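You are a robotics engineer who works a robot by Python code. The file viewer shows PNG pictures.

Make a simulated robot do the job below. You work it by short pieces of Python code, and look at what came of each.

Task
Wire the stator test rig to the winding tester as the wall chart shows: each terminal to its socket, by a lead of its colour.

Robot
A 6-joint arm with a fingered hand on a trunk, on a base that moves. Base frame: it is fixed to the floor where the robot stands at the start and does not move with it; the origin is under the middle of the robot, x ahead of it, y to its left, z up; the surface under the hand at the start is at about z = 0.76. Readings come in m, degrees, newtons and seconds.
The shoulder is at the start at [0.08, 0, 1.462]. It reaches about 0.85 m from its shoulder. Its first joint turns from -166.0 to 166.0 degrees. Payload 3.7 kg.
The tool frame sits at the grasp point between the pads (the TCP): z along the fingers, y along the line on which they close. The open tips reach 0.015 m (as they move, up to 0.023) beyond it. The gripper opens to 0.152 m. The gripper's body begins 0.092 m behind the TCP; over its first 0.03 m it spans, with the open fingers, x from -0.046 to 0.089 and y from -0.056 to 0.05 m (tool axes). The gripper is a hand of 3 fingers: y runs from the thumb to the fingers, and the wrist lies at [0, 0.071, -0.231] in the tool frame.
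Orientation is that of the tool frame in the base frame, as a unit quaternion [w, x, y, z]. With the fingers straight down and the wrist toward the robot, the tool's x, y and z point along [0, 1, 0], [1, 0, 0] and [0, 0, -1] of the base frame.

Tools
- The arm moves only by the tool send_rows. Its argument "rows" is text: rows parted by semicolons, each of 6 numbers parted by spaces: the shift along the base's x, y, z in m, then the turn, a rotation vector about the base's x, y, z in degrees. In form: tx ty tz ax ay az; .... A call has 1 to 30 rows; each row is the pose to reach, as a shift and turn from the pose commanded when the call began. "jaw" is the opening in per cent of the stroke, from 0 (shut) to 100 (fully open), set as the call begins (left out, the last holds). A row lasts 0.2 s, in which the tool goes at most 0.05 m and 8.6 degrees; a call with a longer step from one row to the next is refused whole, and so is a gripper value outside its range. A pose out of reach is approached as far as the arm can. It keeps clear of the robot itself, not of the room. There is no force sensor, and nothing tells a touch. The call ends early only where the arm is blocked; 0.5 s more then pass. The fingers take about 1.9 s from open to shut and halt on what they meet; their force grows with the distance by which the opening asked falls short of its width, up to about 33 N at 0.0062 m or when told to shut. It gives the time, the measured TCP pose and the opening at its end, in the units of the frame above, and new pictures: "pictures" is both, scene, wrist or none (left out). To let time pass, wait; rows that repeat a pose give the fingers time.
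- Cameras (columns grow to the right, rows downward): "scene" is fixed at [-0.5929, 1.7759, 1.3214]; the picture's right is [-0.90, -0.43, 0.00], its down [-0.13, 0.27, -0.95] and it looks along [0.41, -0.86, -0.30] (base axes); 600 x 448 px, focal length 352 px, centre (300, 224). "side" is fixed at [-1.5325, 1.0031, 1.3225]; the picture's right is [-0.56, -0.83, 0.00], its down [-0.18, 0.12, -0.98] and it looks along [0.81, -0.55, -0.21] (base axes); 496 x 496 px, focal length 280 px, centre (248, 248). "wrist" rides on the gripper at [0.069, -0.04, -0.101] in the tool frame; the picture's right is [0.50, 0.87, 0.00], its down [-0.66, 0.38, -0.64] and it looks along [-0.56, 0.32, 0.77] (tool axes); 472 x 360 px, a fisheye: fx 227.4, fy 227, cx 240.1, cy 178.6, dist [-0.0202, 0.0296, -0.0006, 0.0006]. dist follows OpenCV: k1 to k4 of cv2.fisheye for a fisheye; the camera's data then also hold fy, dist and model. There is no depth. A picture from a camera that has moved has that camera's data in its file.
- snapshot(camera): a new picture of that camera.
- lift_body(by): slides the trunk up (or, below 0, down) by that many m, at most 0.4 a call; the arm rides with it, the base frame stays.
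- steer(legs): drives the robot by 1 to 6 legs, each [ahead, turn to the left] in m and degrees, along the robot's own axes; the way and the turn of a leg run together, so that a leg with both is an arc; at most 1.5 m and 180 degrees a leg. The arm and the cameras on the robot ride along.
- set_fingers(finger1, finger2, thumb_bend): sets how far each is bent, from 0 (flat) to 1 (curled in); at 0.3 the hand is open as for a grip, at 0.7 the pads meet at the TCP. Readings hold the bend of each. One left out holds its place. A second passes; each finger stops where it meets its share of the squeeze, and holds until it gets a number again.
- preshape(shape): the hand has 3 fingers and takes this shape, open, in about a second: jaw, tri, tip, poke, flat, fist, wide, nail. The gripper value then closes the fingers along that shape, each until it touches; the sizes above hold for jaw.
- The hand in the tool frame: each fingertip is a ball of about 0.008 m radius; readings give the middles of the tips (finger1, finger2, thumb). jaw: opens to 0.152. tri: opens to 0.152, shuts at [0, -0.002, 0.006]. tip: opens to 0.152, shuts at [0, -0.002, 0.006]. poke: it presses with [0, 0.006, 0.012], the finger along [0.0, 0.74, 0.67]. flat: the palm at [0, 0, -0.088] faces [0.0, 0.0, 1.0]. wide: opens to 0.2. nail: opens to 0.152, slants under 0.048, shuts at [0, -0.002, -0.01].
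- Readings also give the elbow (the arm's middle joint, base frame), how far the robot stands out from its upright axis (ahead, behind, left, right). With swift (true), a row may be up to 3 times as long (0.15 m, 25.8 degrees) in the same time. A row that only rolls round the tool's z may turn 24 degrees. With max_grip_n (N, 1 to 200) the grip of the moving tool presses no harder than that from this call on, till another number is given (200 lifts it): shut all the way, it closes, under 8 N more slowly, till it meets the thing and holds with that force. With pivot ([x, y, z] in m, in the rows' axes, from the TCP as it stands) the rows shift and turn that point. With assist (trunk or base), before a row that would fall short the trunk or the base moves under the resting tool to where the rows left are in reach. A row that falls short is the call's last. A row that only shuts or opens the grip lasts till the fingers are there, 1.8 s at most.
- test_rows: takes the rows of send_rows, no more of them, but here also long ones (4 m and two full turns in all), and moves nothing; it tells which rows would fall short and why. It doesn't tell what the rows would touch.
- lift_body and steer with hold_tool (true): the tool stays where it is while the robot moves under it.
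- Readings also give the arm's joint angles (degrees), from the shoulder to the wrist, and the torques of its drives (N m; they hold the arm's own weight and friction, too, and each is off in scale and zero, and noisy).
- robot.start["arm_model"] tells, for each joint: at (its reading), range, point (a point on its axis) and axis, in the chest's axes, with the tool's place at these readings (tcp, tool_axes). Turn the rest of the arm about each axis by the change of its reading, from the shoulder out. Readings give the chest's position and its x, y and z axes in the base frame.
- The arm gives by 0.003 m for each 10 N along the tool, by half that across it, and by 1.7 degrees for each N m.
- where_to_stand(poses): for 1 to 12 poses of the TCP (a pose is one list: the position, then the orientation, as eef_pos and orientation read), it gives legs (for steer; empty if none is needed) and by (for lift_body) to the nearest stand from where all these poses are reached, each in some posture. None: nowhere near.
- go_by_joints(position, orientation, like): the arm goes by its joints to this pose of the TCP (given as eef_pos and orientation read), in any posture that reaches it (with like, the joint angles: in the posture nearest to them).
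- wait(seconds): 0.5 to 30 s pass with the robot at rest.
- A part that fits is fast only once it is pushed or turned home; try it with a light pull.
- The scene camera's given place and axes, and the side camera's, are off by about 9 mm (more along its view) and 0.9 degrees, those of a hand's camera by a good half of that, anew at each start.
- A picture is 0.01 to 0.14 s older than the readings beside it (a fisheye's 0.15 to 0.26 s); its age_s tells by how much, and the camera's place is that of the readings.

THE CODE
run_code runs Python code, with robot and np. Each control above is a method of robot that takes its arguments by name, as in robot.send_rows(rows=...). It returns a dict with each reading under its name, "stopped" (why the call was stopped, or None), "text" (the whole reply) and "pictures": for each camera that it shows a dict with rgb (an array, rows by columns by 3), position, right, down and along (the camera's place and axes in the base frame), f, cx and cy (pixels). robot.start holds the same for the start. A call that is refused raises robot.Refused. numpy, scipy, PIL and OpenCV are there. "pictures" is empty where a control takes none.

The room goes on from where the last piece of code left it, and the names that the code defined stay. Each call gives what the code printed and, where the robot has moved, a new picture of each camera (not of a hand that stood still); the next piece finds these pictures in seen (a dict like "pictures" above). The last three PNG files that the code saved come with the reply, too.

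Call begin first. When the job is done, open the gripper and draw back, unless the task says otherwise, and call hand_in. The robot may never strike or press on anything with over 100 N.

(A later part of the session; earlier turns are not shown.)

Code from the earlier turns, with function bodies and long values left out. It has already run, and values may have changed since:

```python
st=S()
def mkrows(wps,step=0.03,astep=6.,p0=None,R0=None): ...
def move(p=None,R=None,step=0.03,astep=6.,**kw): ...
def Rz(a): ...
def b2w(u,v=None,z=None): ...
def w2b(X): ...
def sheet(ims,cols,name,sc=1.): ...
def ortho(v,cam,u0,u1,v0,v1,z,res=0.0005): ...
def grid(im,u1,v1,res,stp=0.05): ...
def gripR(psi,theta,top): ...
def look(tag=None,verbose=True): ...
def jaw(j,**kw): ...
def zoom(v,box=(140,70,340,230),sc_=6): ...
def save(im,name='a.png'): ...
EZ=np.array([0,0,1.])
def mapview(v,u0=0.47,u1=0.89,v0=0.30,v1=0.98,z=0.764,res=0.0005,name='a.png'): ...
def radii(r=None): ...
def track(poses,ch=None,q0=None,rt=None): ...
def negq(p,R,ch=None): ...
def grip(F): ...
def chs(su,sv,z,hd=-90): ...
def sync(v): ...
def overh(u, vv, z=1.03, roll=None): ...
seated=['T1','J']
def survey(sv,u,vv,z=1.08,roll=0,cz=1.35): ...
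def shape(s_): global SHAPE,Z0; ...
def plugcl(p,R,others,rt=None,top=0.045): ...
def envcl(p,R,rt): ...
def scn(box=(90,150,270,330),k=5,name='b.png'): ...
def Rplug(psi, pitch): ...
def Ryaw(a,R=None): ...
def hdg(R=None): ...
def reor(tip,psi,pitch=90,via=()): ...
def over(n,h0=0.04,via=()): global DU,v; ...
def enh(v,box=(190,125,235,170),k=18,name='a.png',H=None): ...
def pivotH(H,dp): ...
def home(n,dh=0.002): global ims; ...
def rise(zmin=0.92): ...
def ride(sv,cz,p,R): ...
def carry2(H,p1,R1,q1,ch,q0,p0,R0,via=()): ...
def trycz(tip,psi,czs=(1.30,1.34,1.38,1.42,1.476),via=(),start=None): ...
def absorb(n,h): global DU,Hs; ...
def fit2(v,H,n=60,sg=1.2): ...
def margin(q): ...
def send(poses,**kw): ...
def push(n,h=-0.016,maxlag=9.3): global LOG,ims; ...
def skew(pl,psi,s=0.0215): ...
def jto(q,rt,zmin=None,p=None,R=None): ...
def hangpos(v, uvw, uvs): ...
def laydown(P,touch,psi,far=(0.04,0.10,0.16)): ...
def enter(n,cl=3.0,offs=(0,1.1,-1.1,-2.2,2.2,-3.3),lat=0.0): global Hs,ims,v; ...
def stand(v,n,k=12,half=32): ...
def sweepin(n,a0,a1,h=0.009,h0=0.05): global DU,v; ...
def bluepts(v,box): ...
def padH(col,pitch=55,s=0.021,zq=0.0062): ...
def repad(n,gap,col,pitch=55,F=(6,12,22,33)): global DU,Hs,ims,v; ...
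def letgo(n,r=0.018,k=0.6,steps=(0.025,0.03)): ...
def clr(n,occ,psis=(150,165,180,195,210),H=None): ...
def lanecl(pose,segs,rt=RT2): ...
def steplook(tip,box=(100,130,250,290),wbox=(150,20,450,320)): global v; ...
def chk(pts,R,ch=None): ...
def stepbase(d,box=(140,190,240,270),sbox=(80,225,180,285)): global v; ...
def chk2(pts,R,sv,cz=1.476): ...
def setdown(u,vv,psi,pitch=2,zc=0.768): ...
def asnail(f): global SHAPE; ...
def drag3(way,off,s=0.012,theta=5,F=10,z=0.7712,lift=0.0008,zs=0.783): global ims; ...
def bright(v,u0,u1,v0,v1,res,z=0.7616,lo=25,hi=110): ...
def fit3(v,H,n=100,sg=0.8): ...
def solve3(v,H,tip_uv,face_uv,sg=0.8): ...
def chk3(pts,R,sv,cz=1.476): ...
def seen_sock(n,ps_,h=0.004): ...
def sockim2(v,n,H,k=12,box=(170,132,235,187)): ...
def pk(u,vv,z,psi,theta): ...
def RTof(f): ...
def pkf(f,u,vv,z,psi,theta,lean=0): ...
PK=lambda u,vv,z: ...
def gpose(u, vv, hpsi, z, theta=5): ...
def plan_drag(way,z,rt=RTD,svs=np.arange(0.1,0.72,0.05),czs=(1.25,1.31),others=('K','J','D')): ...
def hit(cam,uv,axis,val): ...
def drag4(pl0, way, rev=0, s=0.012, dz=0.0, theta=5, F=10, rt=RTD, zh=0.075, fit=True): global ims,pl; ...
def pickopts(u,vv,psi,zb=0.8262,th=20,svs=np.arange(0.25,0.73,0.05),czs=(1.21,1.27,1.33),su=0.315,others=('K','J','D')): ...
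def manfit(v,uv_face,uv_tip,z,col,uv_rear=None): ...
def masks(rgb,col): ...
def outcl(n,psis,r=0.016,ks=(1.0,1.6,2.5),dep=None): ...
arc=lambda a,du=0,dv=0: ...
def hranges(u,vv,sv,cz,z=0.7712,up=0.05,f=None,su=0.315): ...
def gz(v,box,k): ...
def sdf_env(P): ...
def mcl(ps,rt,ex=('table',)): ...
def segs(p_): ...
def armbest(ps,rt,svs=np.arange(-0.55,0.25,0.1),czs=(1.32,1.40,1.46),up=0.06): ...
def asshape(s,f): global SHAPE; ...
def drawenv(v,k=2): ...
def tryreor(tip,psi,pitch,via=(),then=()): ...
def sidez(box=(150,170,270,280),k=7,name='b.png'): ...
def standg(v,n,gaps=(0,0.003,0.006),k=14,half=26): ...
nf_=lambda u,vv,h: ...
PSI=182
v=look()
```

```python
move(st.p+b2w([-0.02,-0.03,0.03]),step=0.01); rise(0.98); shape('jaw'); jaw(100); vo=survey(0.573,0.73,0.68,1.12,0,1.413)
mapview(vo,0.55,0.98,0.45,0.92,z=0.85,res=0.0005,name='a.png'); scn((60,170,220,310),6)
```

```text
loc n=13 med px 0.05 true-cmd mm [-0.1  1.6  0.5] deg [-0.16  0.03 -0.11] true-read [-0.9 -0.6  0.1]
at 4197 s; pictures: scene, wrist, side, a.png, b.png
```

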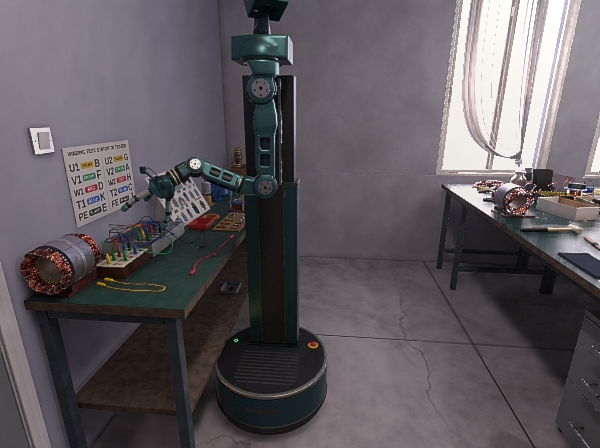

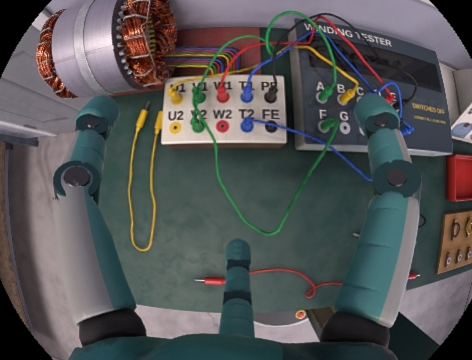

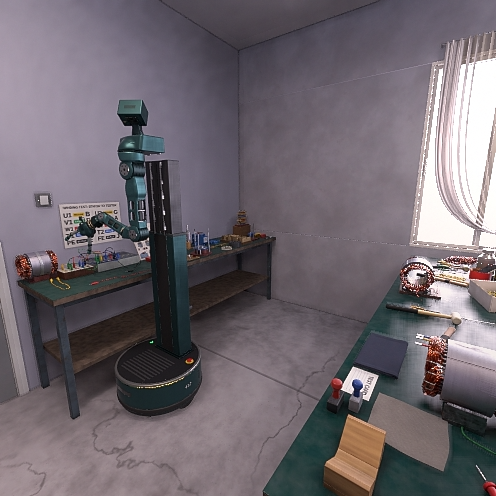

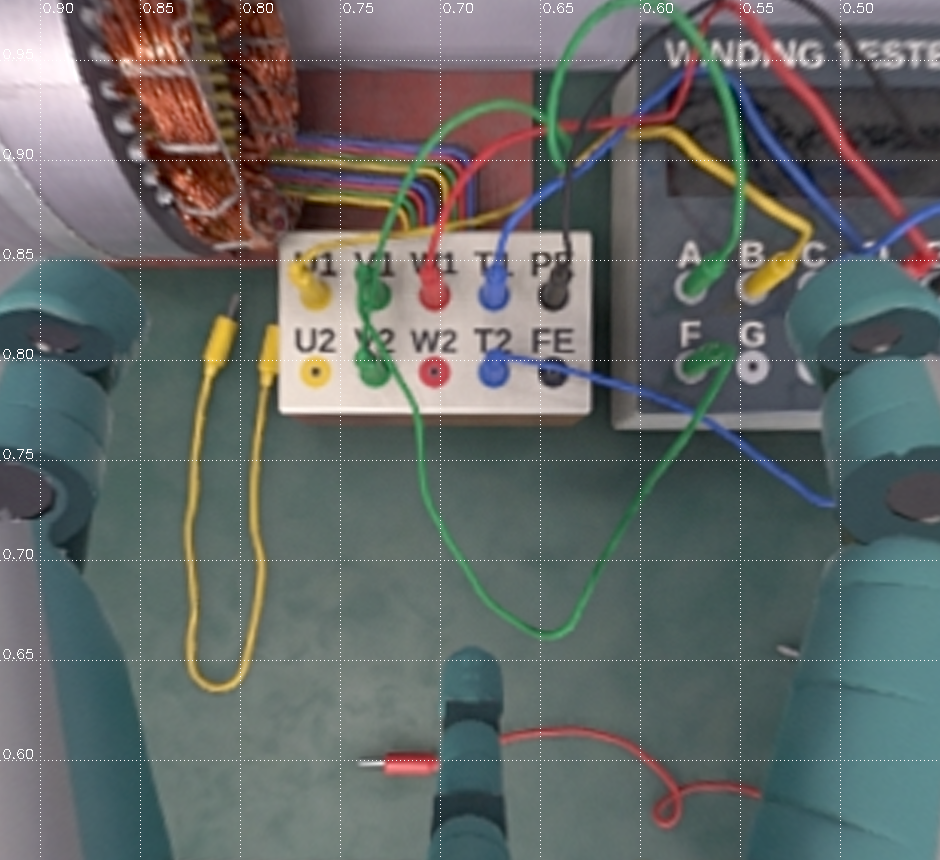

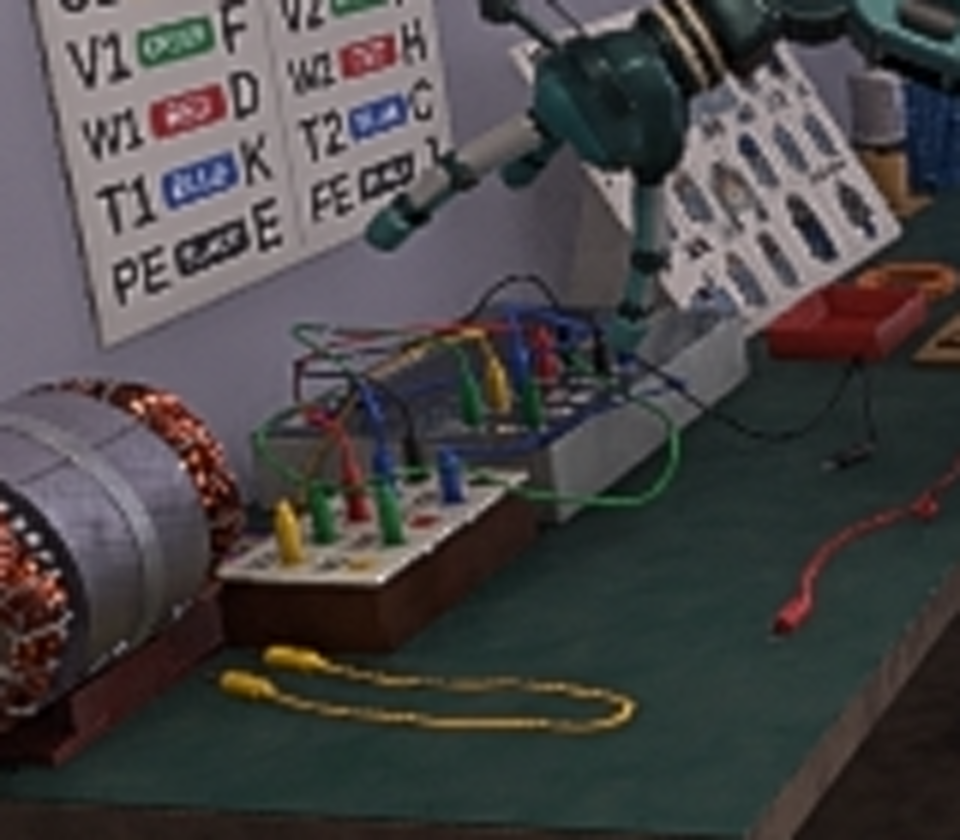

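```python
vo1=vo; vo2=overh(0.68,0.74,1.10,0)
ims=[]
for z in (0.83,0.85,0.87):
    a=ortho(vo1,vo1['cam'],0.62,0.80,0.55,0.76,z,0.0006).astype(float); b=ortho(vo2,vo2['cam'],0.62,0.80,0.55,0.76,z,0.0006).astype(float); ims.append(grid(((a+b)/2*1.5).clip(0,255).astype(np.uint8),0.80,0.76,0.0006))
sheet(ims,3,'a.png')
```

```text
loc n=15 med px 0.05 true-cmd mm [-0.5  0.6 -0.7] deg [ 0.01 -0.17 -0.14] true-read [ 0.9 -0.2 -0.2]
at 4199 s; pictures: scene, wrist, side, a.png
```

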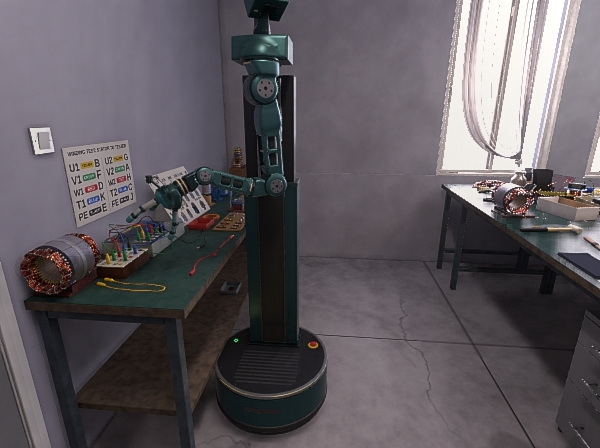

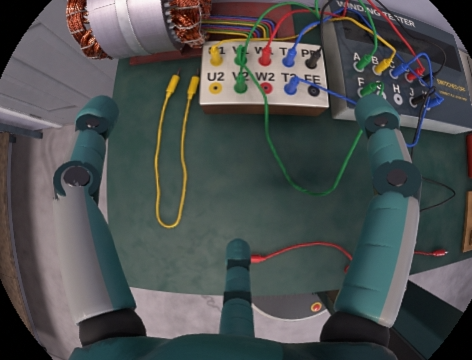

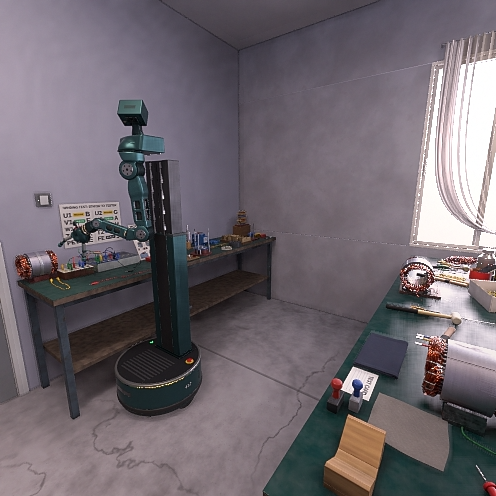

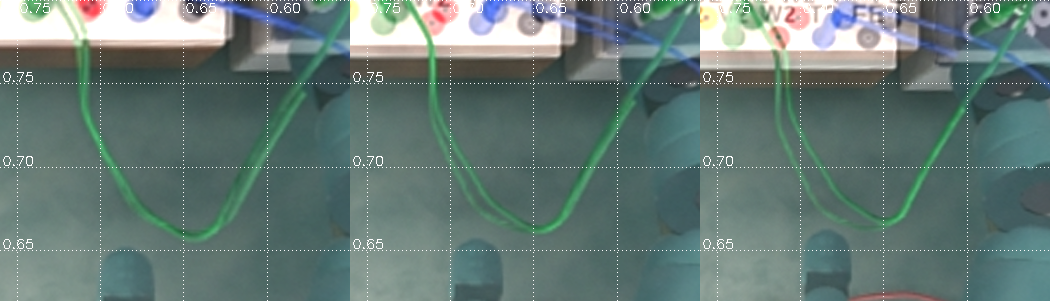

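```python
def cpose(u,vv,z,h=-10,th=0):
    R=gripR(h,th,'th'); return b2w(u,vv,z)-R@(EZ*0.006),R
arc=[(0.665,0.647,0.812,0),(0.675,0.647,0.85,0),(0.70,0.645,0.92,0),(0.76,0.645,0.98,5),(0.83,0.64,1.0,10),(0.90,0.63,0.98,15),(0.945,0.62,0.95,20)]
for h in (-10,-25,-40):
  for cz in (1.36,1.413,1.45):
    for sv in (0.48,0.53,0.573):
        ch=chs(0.312,sv,cz,90); wp=[cpose(*a[:3],h,a[3]) for a in arc]; p0,R0=cpose(0.665,0.647,0.90,h,0); q0=negq(p0,R0,ch)
        if q0 is None: print(h,cz,sv,'no'); continue
        tr=track(mkrows(wp,0.015,4,p0=p0,R0=R0),ch,q0,(0.035,)*3); print(h,cz,sv,tr and (tr['margin'],tr['jump'],tr['cl']))
```

```text
-10 1.36 0.48 (np.float64(18.7), np.float64(4.4), {'arm': (0.148, 'wall'), 'fing': (0.001, 'wall'), 'body': (0.045, 'wall')})
-10 1.36 0.53 (np.float64(13.3), np.float64(4.1), {'arm': (0.148, 'wall'), 'fing': (0.001, 'wall'), 'body': (0.045, 'wall')})
-10 1.36 0.573 (np.float64(8.7), np.float64(4.2), {'arm': (0.148, 'wall'), 'fing': (0.001, 'wall'), 'body': (0.045, 'wall')})
-10 1.413 0.48 (np.float64(22.9), np.float64(6.0), {'arm': (0.148, 'wall'), 'fing': (0.001, 'wall'), 'body': (0.045, 'wall')})
-10 1.413 0.53 (np.float64(16.8), np.float64(5.3), {'arm': (0.148, 'wall'), 'fing': (0.001, 'wall'), 'body': (0.045, 'wall')})
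-10 1.413 0.573 (np.float64(11.6), np.float64(5.1), {'arm': (0.148, 'wall'), 'fing': (0.001, 'wall'), 'body': (0.045, 'wall')})
-10 1.45 0.48 (np.float64(26.1), np.float64(9.2), {'arm': (0.148, 'wall'), 'fing': (0.001, 'wall'), 'body': (0.045, 'wall')})
-10 1.45 0.53 (np.float64(19.6), np.float64(7.1), {'arm': (0.148, 'wall'), 'fing': (0.001, 'wall'), 'body': (0.045, 'wall')})
-10 1.45 0.573 (np.float64(13.8), np.float64(6.4), {'arm': (0.148, 'wall'), 'fing': (0.001, 'wall'), 'body': (0.045, 'wall')})
-25 1.36 0.48 (np.float64(18.4), np.float64(5.8), {'arm': (0.137, 'wall'), 'fing': (0.004, 'wall'), 'body': (0.046, 'wall')})
-25 1.36 0.53 (np.float64(19.2), np.float64(5.0), {'arm': (0.137, 'wall'), 'fing': (0.004, 'wall'), 'body': (0.046, 'wall')})
-25 1.36 0.573 (np.float64(20.1), np.float64(4.7), {'arm': (0.137, 'wall'), 'fing': (0.004, 'wall'), 'body': (0.046, 'wall')})
-25 1.413 0.48 (np.float64(26.7), np.float64(10.4), {'arm': (0.137, 'wall'), 'fing': (0.004, 'wall'), 'body': (0.046, 'wall')})
-25 1.413 0.53 (np.float64(27.8), np.float64(7.0), {'arm': (0.137, 'wall'), 'fing': (0.004, 'wall'), 'body': (0.046, 'wall')})
-25 1.413 0.573 (np.float64(26.5), np.float64(6.2), {'arm': (0.137, 'wall'), 'fing': (0.004, 'wall'), 'body': (0.046, 'wall')})
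-25 1.45 0.48 None
-25 1.45 0.53 (np.float64(24.6), np.float64(12.7), {'arm': (0.137, 'wall'), 'fing': (0.004, 'wall'), 'body': (0.046, 'wall')})
-25 1.45 0.573 (np.float64(30.1), np.float64(8.9), {'arm': (0.137, 'wall'), 'fing': (0.004, 'wall'), 'body': (0.046, 'wall')})
-40 1.36 0.48 None
-40 1.36 0.53 (np.float64(13.1), np.float64(7.9), {'arm': (0.116, 'wall'), 'fing': (0.01, 'wall'), 'body': (0.039, 'wall')})
-40 1.36 0.573 (np.float64(14.6), np.float64(6.5), {'arm': (0.116, 'wall'), 'fing': (0.01, 'wall'), 'body': (0.039, 'wall')})
-40 1.413 0.48 None
-40 1.413 0.53 None
-40 1.413 0.573 (np.float64(22.6), np.float64(11.4), {'arm': (0.116, 'wall'), 'fing': (0.01, 'wall'), 'body': (0.039, 'wall')})
-40 1.45 0.48 None
-40 1.45 0.53 None
-40 1.45 0.573 None
at 4199 s; pictures: none, as the robot has not moved
```

```python
HC=-18; jaw(36); print(radii())
p0,R0=cpose(0.668,0.647,0.91,HC,0); jto(negq(p0,R0),(0.035,)*3,p=p0,R=R0); v=look(); sync(v); ims=[zoom(v,(140,60,340,260),2.5)]
move(*cpose(0.668,0.647,0.815,HC,0),step=0.012); v=look(verbose=False); ims.append(zoom(v,(140,60,340,260),2.5)); sheet(ims,2,'a.png'); scn((100,190,220,300),7)
```

```text
[(34.2, 6.3), (34.4, 5.5), (35.4, 6.0)]
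loc n=5 med px 0.04 true-cmd mm [ 0.3 -1.7 -0.7] deg [ 0.29 -0.09  0.26] true-read [ 0.3 -0.1 -0.1]
at 4215 s; pictures: scene, wrist, side, a.png, b.png
```

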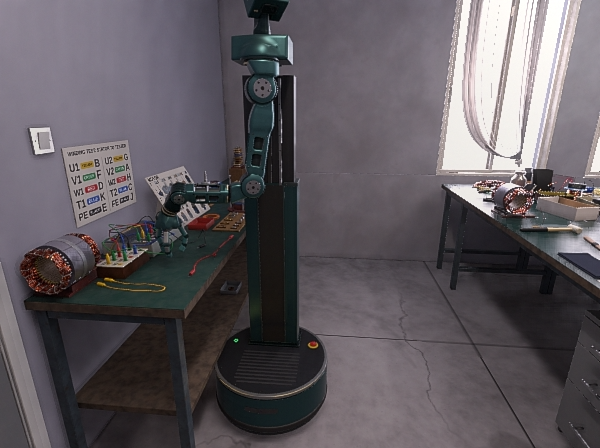

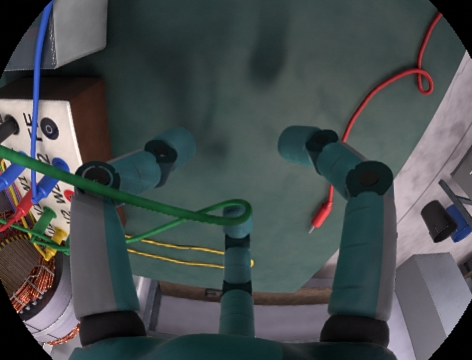

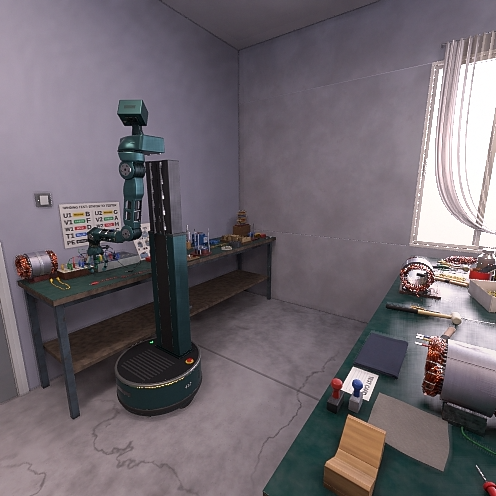

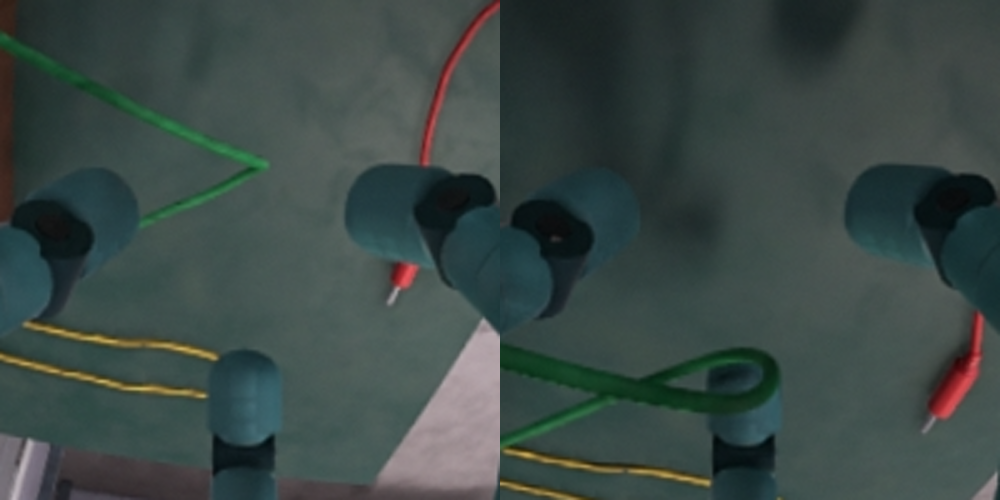

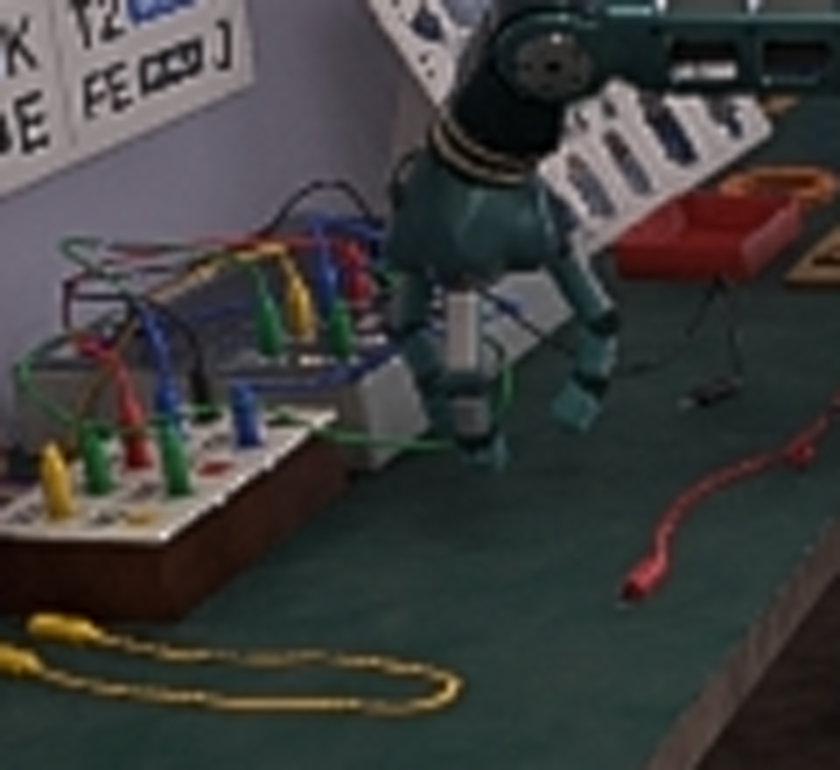

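```python
jaw(0,max_grip_n=8); print(radii()); v=look(verbose=False); ims=[zoom(v,(100,60,380,340),1.8)]
send(mkrows([cpose(*a[:3],HC,a[3]) for a in arc[1:3]],0.012,4)); v=look(verbose=False); ims.append(zoom(v,(100,60,380,340),1.8))
send(mkrows([cpose(*a[:3],HC,a[3]) for a in arc[3:4]],0.012,4)); v=look(verbose=False); ims.append(zoom(v,(100,60,380,340),1.8)); sheet(ims,3,'a.png'); scn((80,150,220,300),6)
```

```text
[(7.9, 9.0), (7.5, 9.2), (7.1, 8.9)]
at 4224 s; pictures: scene, wrist, side, a.png, b.png
```

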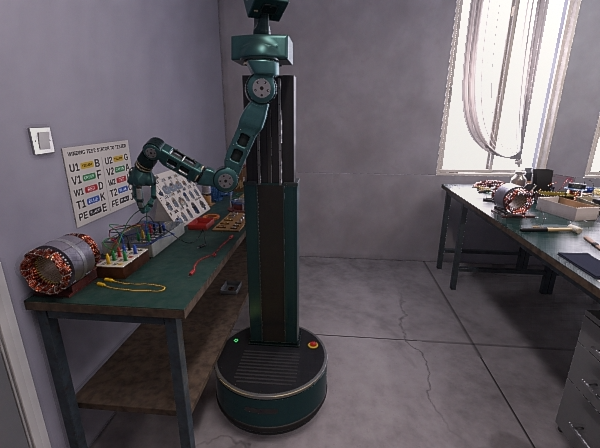

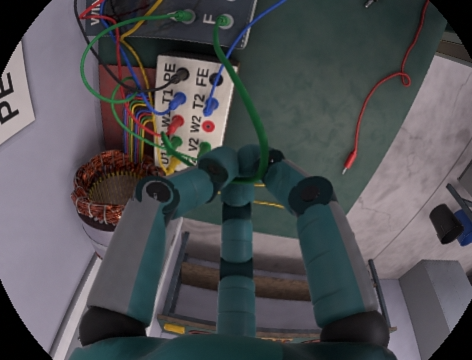

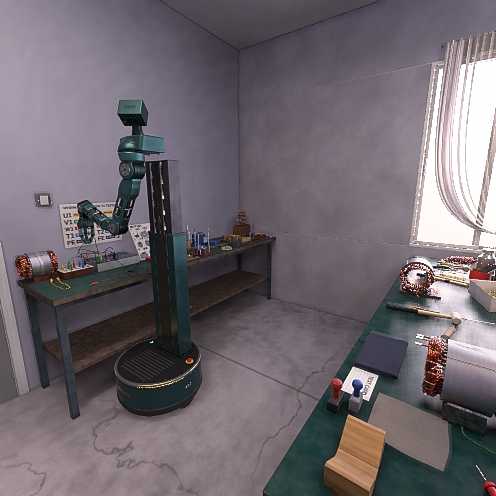

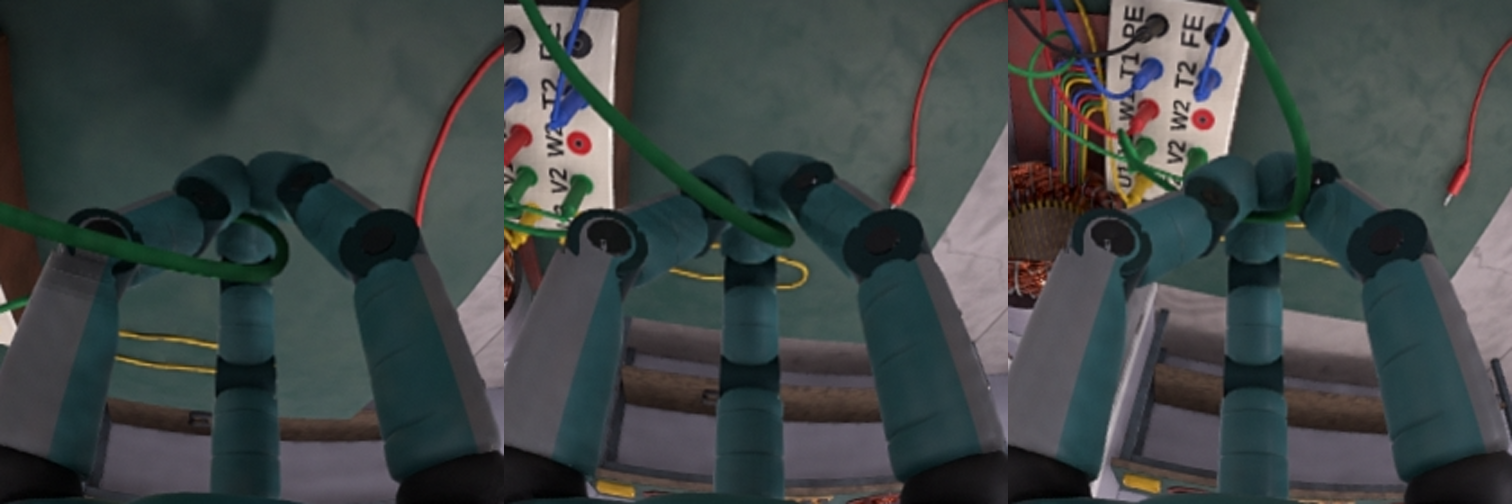

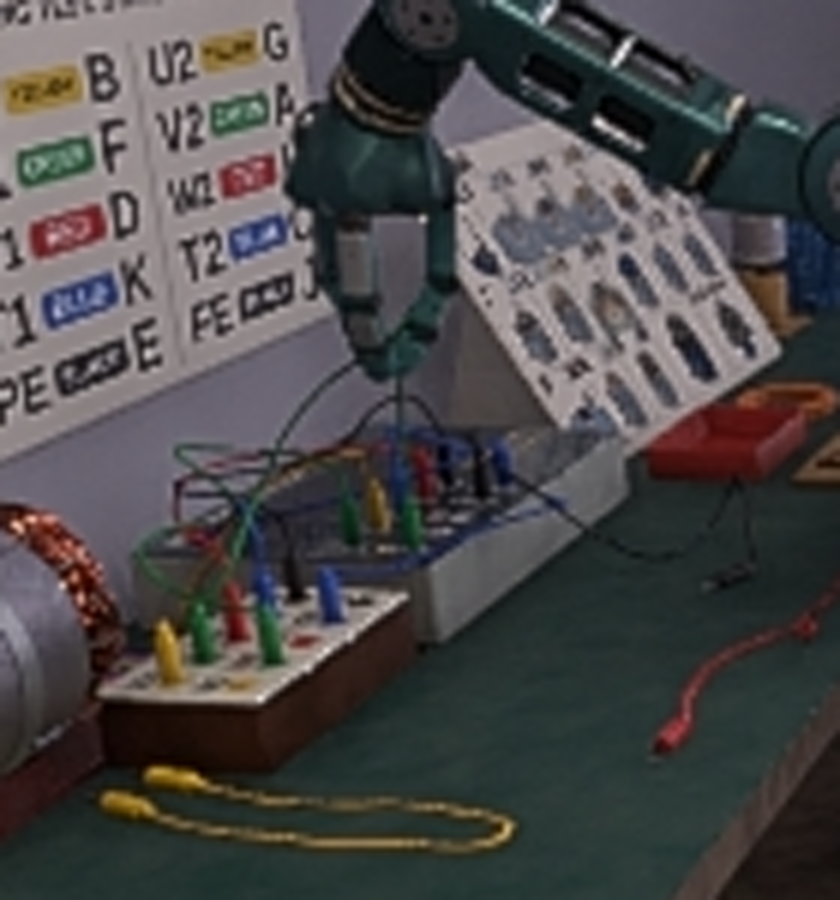

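```python
ims=[]
for a in [(0.83,0.64,1.0,10),(0.90,0.635,0.98,15),(0.945,0.63,0.945,20)]:
    ps=mkrows([cpose(*a[:3],HC,a[3])],0.012,4); tr=track(ps,rt=(0.008,)*3); assert tr and tr['margin']>2 and min(x[0] for x in tr['cl'].values())>0.005,tr
    send(ps); v=look(verbose=False); ims.append(zoom(v,(60,0,420,360),1.4))
print(tr); sheet(ims,3,'a.png'); scn((60,150,220,300),6)
```

```text
{'margin': np.float64(28.1), 'jump': np.float64(5.0), 'q': array([  78.,   39.,    0.,   53.,  -40.,  -43., -133.]), 'cl': {'arm': (0.143, 'wall'), 'fing': (0.015, 'wall'), 'body': (0.048, 'wall')}}
at 4230 s; pictures: scene, wrist, side, a.png, b.png
```

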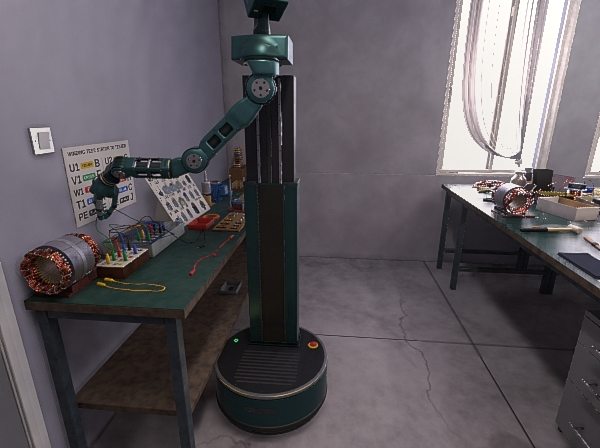

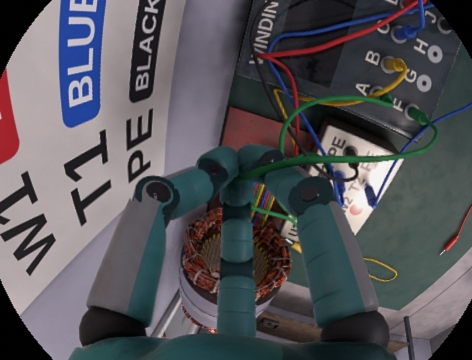

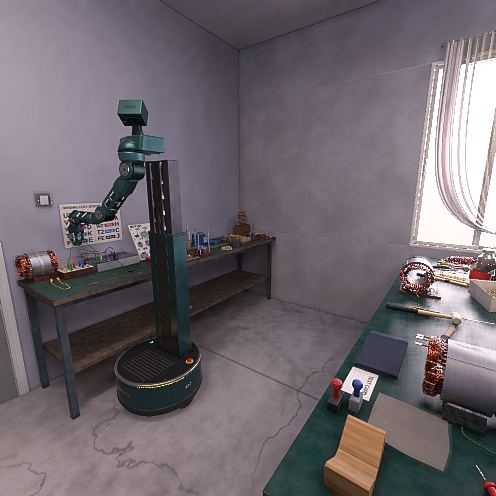

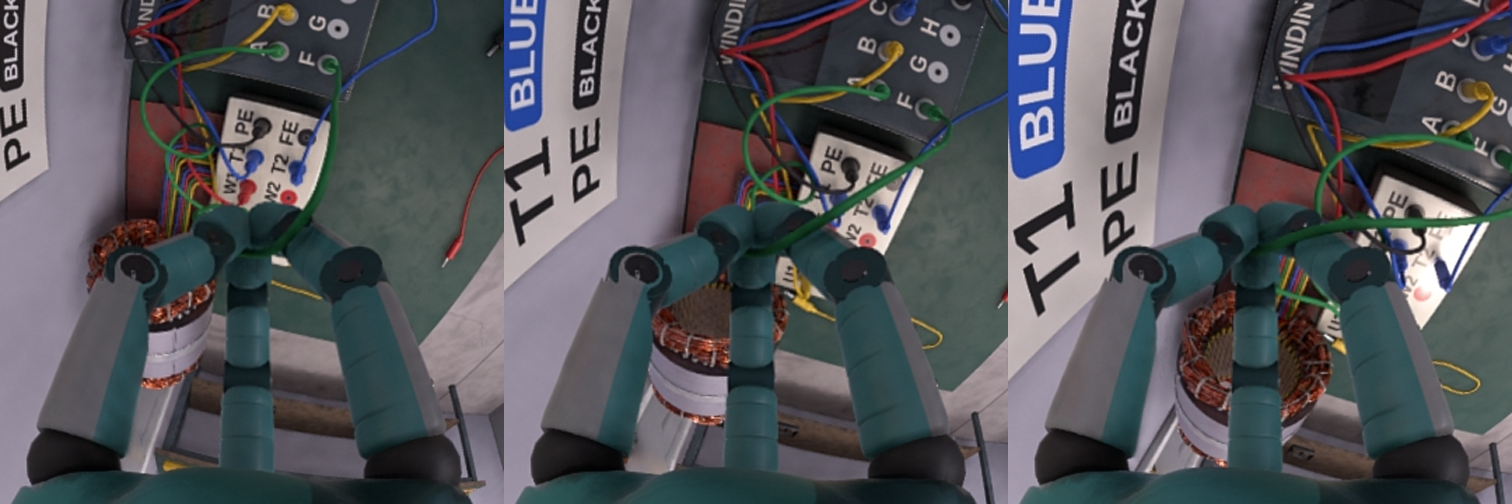

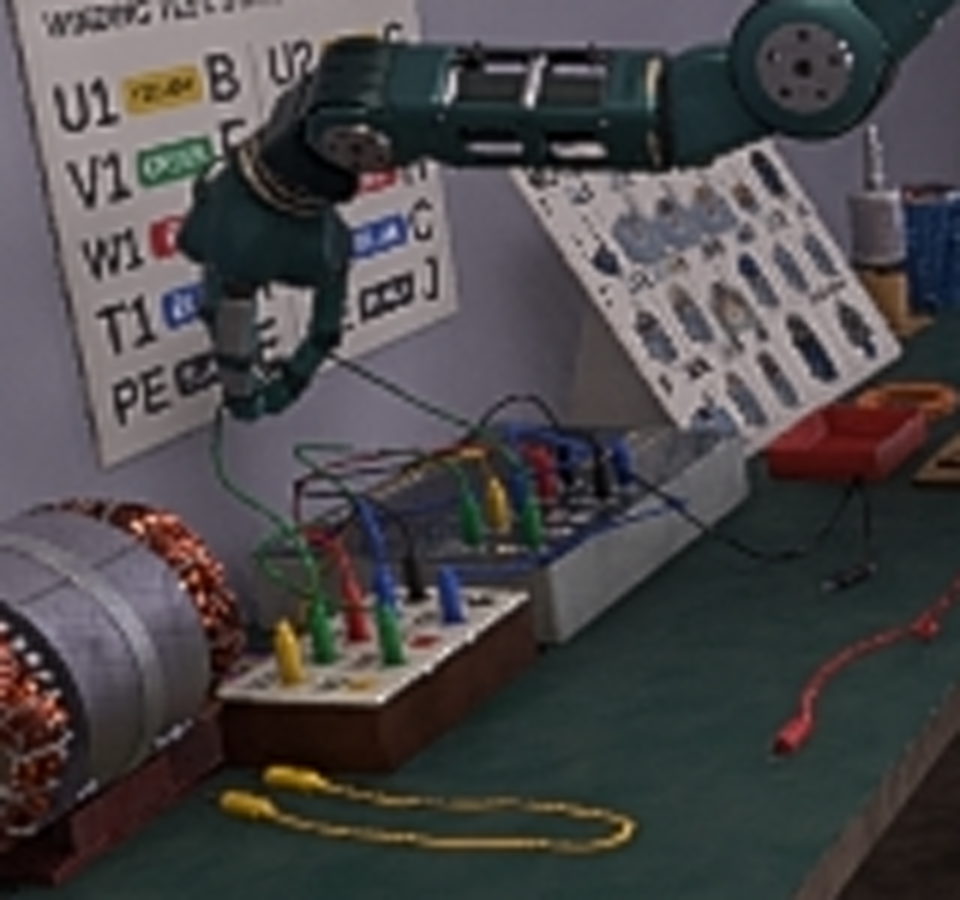

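```python
move(*cpose(0.937,0.635,0.925,HC,20),step=0.008); print(envcl(st.p,st.R,(0.028,)*3)); jaw(26); v=look(verbose=False); ims=[zoom(v,(60,0,420,360),1.4)]
for z in (0.96,1.0,1.05):
    move(*cpose(0.937,0.635,z,HC,20),step=0.01); v=look(verbose=False); ims.append(zoom(v,(60,0,420,360),1.4))
sheet(ims,4,'a.png'); scn((60,150,220,300),6)
```

```text
{'wall': 12}
at 4239 s; pictures: scene, wrist, side, b.png
```

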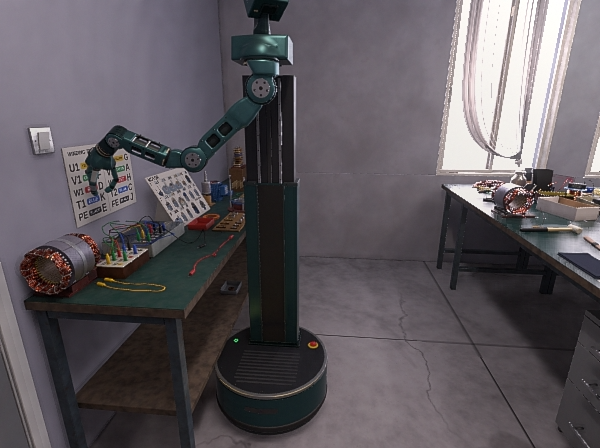

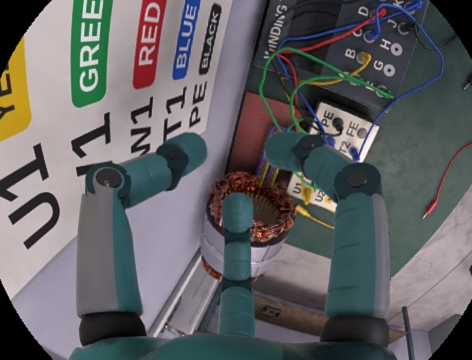

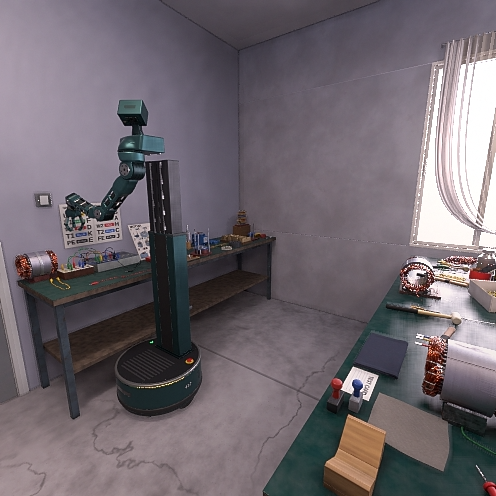

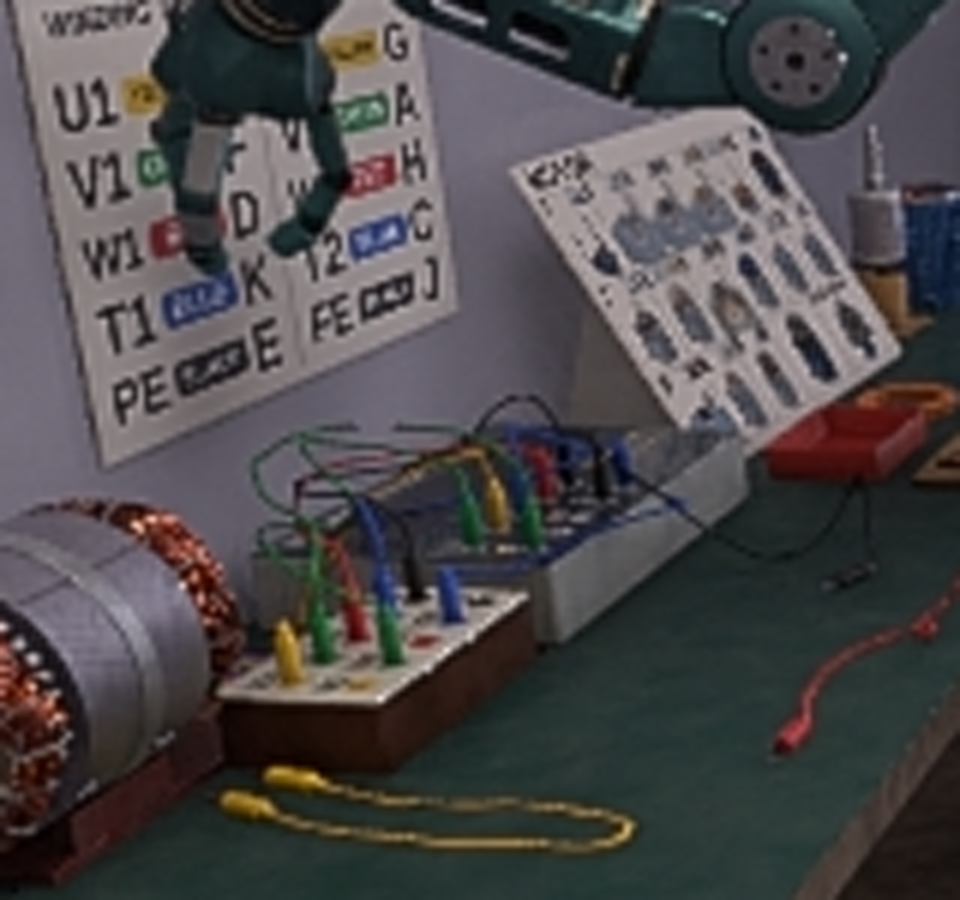

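```python
move(*cpose(0.80,0.60,1.05,HC,10),step=0.02); grip(200); jaw(100); vo1=survey(0.573,0.76,0.52,1.10,0,1.413); vo2=overh(0.70,0.45,1.08,0)
mapview(vo1,0.6,0.95,0.30,0.72,z=0.84,res=0.0005,name='a.png'); mapview(vo2,0.6,0.95,0.30,0.72,z=0.84,res=0.0005,name='b.png')
```

```text
loc n=12 med px 0.04 true-cmd mm [-0.   0.1  1.2] deg [-0.13 -0.15 -0.28] true-read [ 0.8 -0.3  0.6]
Traceback (most recent call last):
  File "code535", line 1, in <module>
    move(*cpose(0.80,0.60,1.05,HC,10),step=0.02); grip(200); jaw(100); vo1=survey(0.573,0.76,0.52,1.10,0,1.413); vo2=overh(0.70,0.45,1.08,0)
                                                                                                                     ~~~~~^^^^^^^^^^^^^^^^^^
  File "code99", line 9, in overh
    _,ro,p,R,q=min(c,key=lambda t:t[0]); lw=lowest(q0,q,(0.084,)*3); assert lw.min()>min(lw[0],lw[-1])-0.03,lw
               ~~~^^^^^^^^^^^^^^^^^^^^^
ValueError: min() iterable argument is empty
at 4258 s; pictures: scene, wrist, side
```

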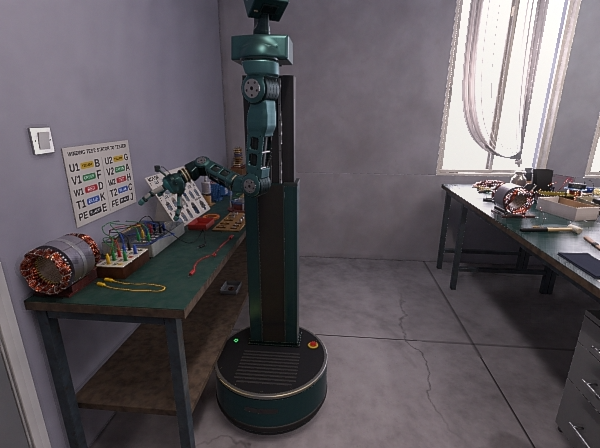

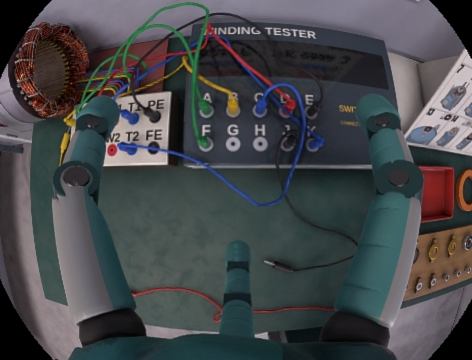

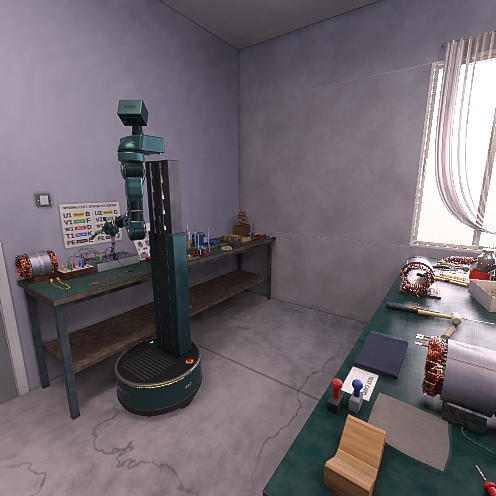

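```python
vo2=overh(0.73,0.60,1.10,0)
ims=[]
for z in (0.83,0.845,0.86,0.875):
    a=ortho(vo1,vo1['cam'],0.68,0.91,0.40,0.62,z,0.0006).astype(float); b=ortho(vo2,vo2['cam'],0.68,0.91,0.40,0.62,z,0.0006).astype(float); ims.append(grid(((a+b)/2*1.6).clip(0,255).astype(np.uint8),0.91,0.62,0.0006))
sheet(ims,4,'b.png'); mapview(vo1,0.6,0.97,0.30,0.72,z=0.85,res=0.0005,name='a.png')
```

```text
loc n=13 med px 0.04 true-cmd mm [-0.6 -0.2 -0.3] deg [ 0.33 -0.11  0.14] true-read [ 0.2 -1.1 -1. ]
at 4260 s; pictures: scene, wrist, side, b.png, a.png
```

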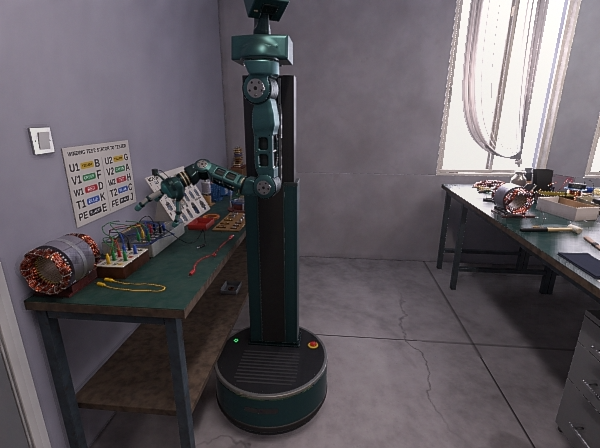

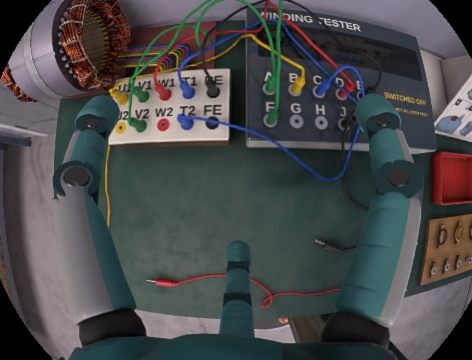

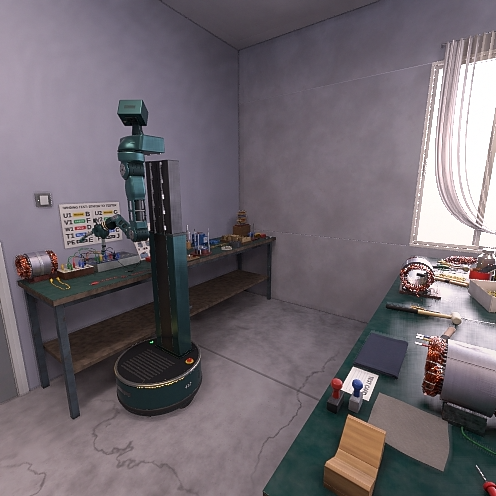

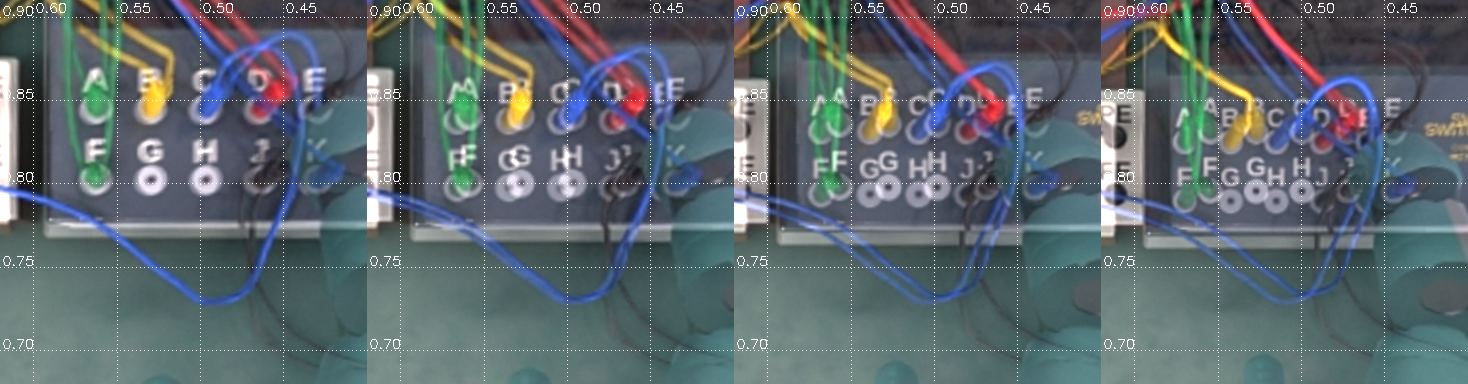

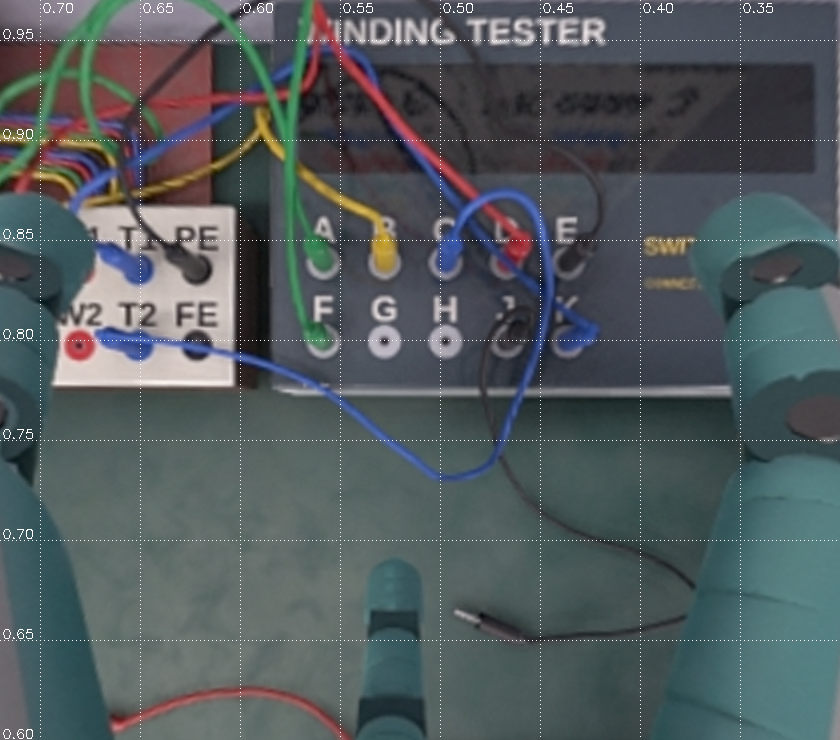

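```python
HC=-37; jaw(25); print(radii())
arc=[(0.736,0.508,0.808,0),(0.736,0.508,0.85,0),(0.755,0.52,0.92,0),(0.82,0.555,0.995,8),(0.89,0.57,0.985,15),(0.94,0.58,0.945,20)]
p0,R0=cpose(0.736,0.508,0.93,HC,0); q0=negq(p0,R0); print(q0.round(),margin(q0))
print(track(mkrows([cpose(*a[:3],HC,a[3]) for a in arc],0.015,4,p0=p0,R0=R0),q0=q0,rt=(0.026,)*3))
pp=cpose(*arc[0][:3],HC,0); print(envcl(*pp,(0.026,)*3),{k:x for k,x in plugcl(*pp,seated,(0.026,)*3).items() if x<30})
cb=[((0.79,0.60,0.83),(0.77,0.548,0.83),0.0016),((0.77,0.548,0.83),(0.731,0.50,0.83),0.0016),((0.731,0.50,0.83),(0.737,0.472,0.833),0.0016),((0.737,0.472,0.833),(0.80,0.447,0.855),0.0016),((0.79,0.477,0.85),(0.745,0.471,0.82),0.0016),((0.745,0.471,0.82),(0.71,0.445,0.79),0.0016)]
for z in (0.808,0.83): print(lanecl(cpose(0.736,0.508,z,HC,0),cb,(0.026,)*3))
```

```text
[(18.7, 3.1), (19.8, 4.9), (24.9, 5.5)]
[  93.   14.    0.  101.  -21.  -80. -149.] 22.949917689312144
{'margin': np.float64(24.0), 'jump': np.float64(7.7), 'q': array([  79.,   43.,    0.,   44.,  -54.,  -53., -112.]), 'cl': {'arm': (0.126, 'wall'), 'fing': (-0.003, 'tester'), 'body': (0.046, 'wall')}}
{'tester': -3} {'J': np.float64(9.0)}
[np.float64(16.3), np.float64(12.2), np.float64(18.7), np.float64(4.7), np.float64(-11.0), np.float64(13.4)]
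[np.float64(19.2), np.float64(4.9), np.float64(9.0), np.float64(9.4), np.float64(-2.7), np.float64(16.3)]
at 4262 s; pictures: scene, wrist, side
```

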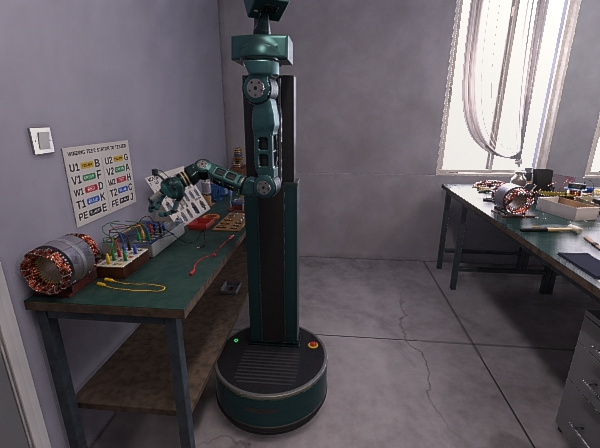

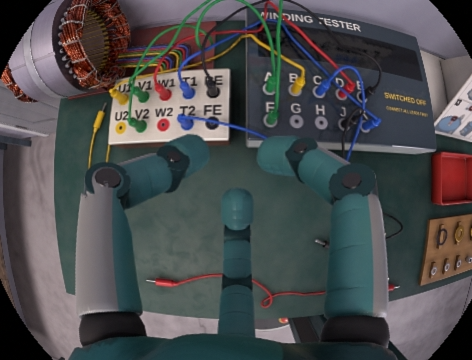

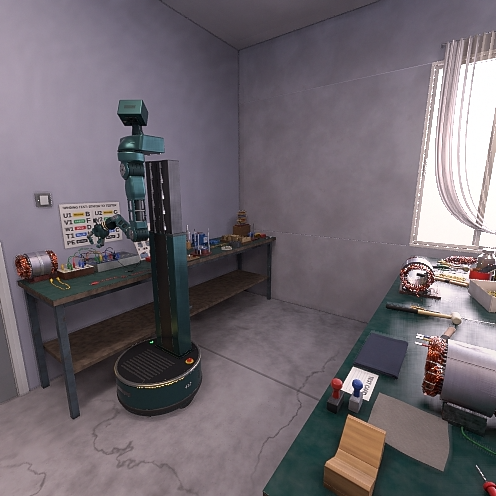

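```python
res=[]
for h in (-25,-15,-5):
  for th in (10,20,28):
    for (uu,vv) in ((0.729,0.503),(0.733,0.508),(0.725,0.503)):
        pp=cpose(uu,vv,0.812,h,th); q=negq(*pp)
        if q is None: continue
        cl=np.min([lanecl(cpose(uu,vv,z,h,th),cb,(0.023,)*3) for z in (0.812,0.822,0.832,0.842)],0)
        res.append((round(min(cl.min(),envcl(*pp,(0.023,)*3).get('tester',30)),1),h,th,uu,vv,round(margin(q)),cl.tolist(),envcl(*pp,(0.023,)*3)))
for r_ in sorted(res,key=lambda t:-t[0])[:8]: print(r_)
```

```text
(np.float64(7.0), -25, 20, 0.733, 0.508, 40, [30.4, 7.1, 7.0, 17.5, 8.7, 18.0], {'tester': 11})
(np.float64(6.3), -25, 28, 0.733, 0.508, 42, [30.3, 6.3, 6.8, 18.3, 12.4, 18.9], {'tester': 15})
(np.float64(6.2), -15, 20, 0.729, 0.503, 13, [41.0, 6.2, 7.8, 17.0, 9.5, 16.3], {'tester': 13})
(6, -15, 10, 0.729, 0.503, 4, [40.6, 7.6, 9.3, 17.6, 6.7, 15.9], {'tester': 6})
(np.float64(5.7), -5, 10, 0.729, 0.503, 1, [35.9, 5.7, 8.0, 14.4, 12.9, 16.5], {'tester': 6})
(np.float64(5.3), -25, 20, 0.729, 0.503, 39, [35.2, 7.4, 5.9, 11.4, 5.3, 12.1], {'tester': 15})
(np.float64(5.3), -15, 28, 0.729, 0.503, 33, [40.8, 5.3, 6.8, 16.9, 12.9, 16.9], {'tester': 18})
(np.float64(5.2), -15, 20, 0.733, 0.508, 15, [35.6, 6.0, 5.2, 18.0, 13.4, 22.2], {'tester': 10})
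at 4262 s; pictures: none, as the robot has not moved
```

```python
HC=-25; jaw(30); jaw(23); print(radii())
p0,R0=cpose(0.733,0.508,0.93,HC,20); jto(negq(p0,R0),(0.025,)*3,p=p0,R=R0); v=look(); sync(v)
move(*cpose(0.733,0.508,0.86,HC,20),step=0.012); v=look(); sync(v); ims=[zoom(v,(120,60,360,300),2)]
move(*cpose(0.733,0.508,0.835,HC,20),step=0.008); v=look(verbose=False); ims.append(zoom(v,(120,60,360,300),2))
move(*cpose(0.733,0.508,0.810,HC,20),step=0.008); v=look(); ims.append(zoom(v,(120,60,360,300),2)); sheet(ims,3,'a.png')
```

```text
[(25.8, 6.3), (25.3, 6.0), (25.5, 6.5)]
loc n=4 med px 0.06 true-cmd mm [ 1.  -0.5  0.6] deg [-0.01  0.09  0.35] true-read [ 0.8 -0.5  0. ]
loc n=2 med px 0.02 true-cmd mm [0.1 0.3 0.4] deg [ 0.03  0.27 -0.15] true-read [ 1.  -0.5  0.2]
loc n=2 med px 0.06 true-cmd mm [-0.4  0.6 -1.3] deg [ 0.11 -0.22 -0.25] true-read [ 0.7 -0.1  0. ]
at 4281 s; pictures: scene, wrist, side, a.png
```

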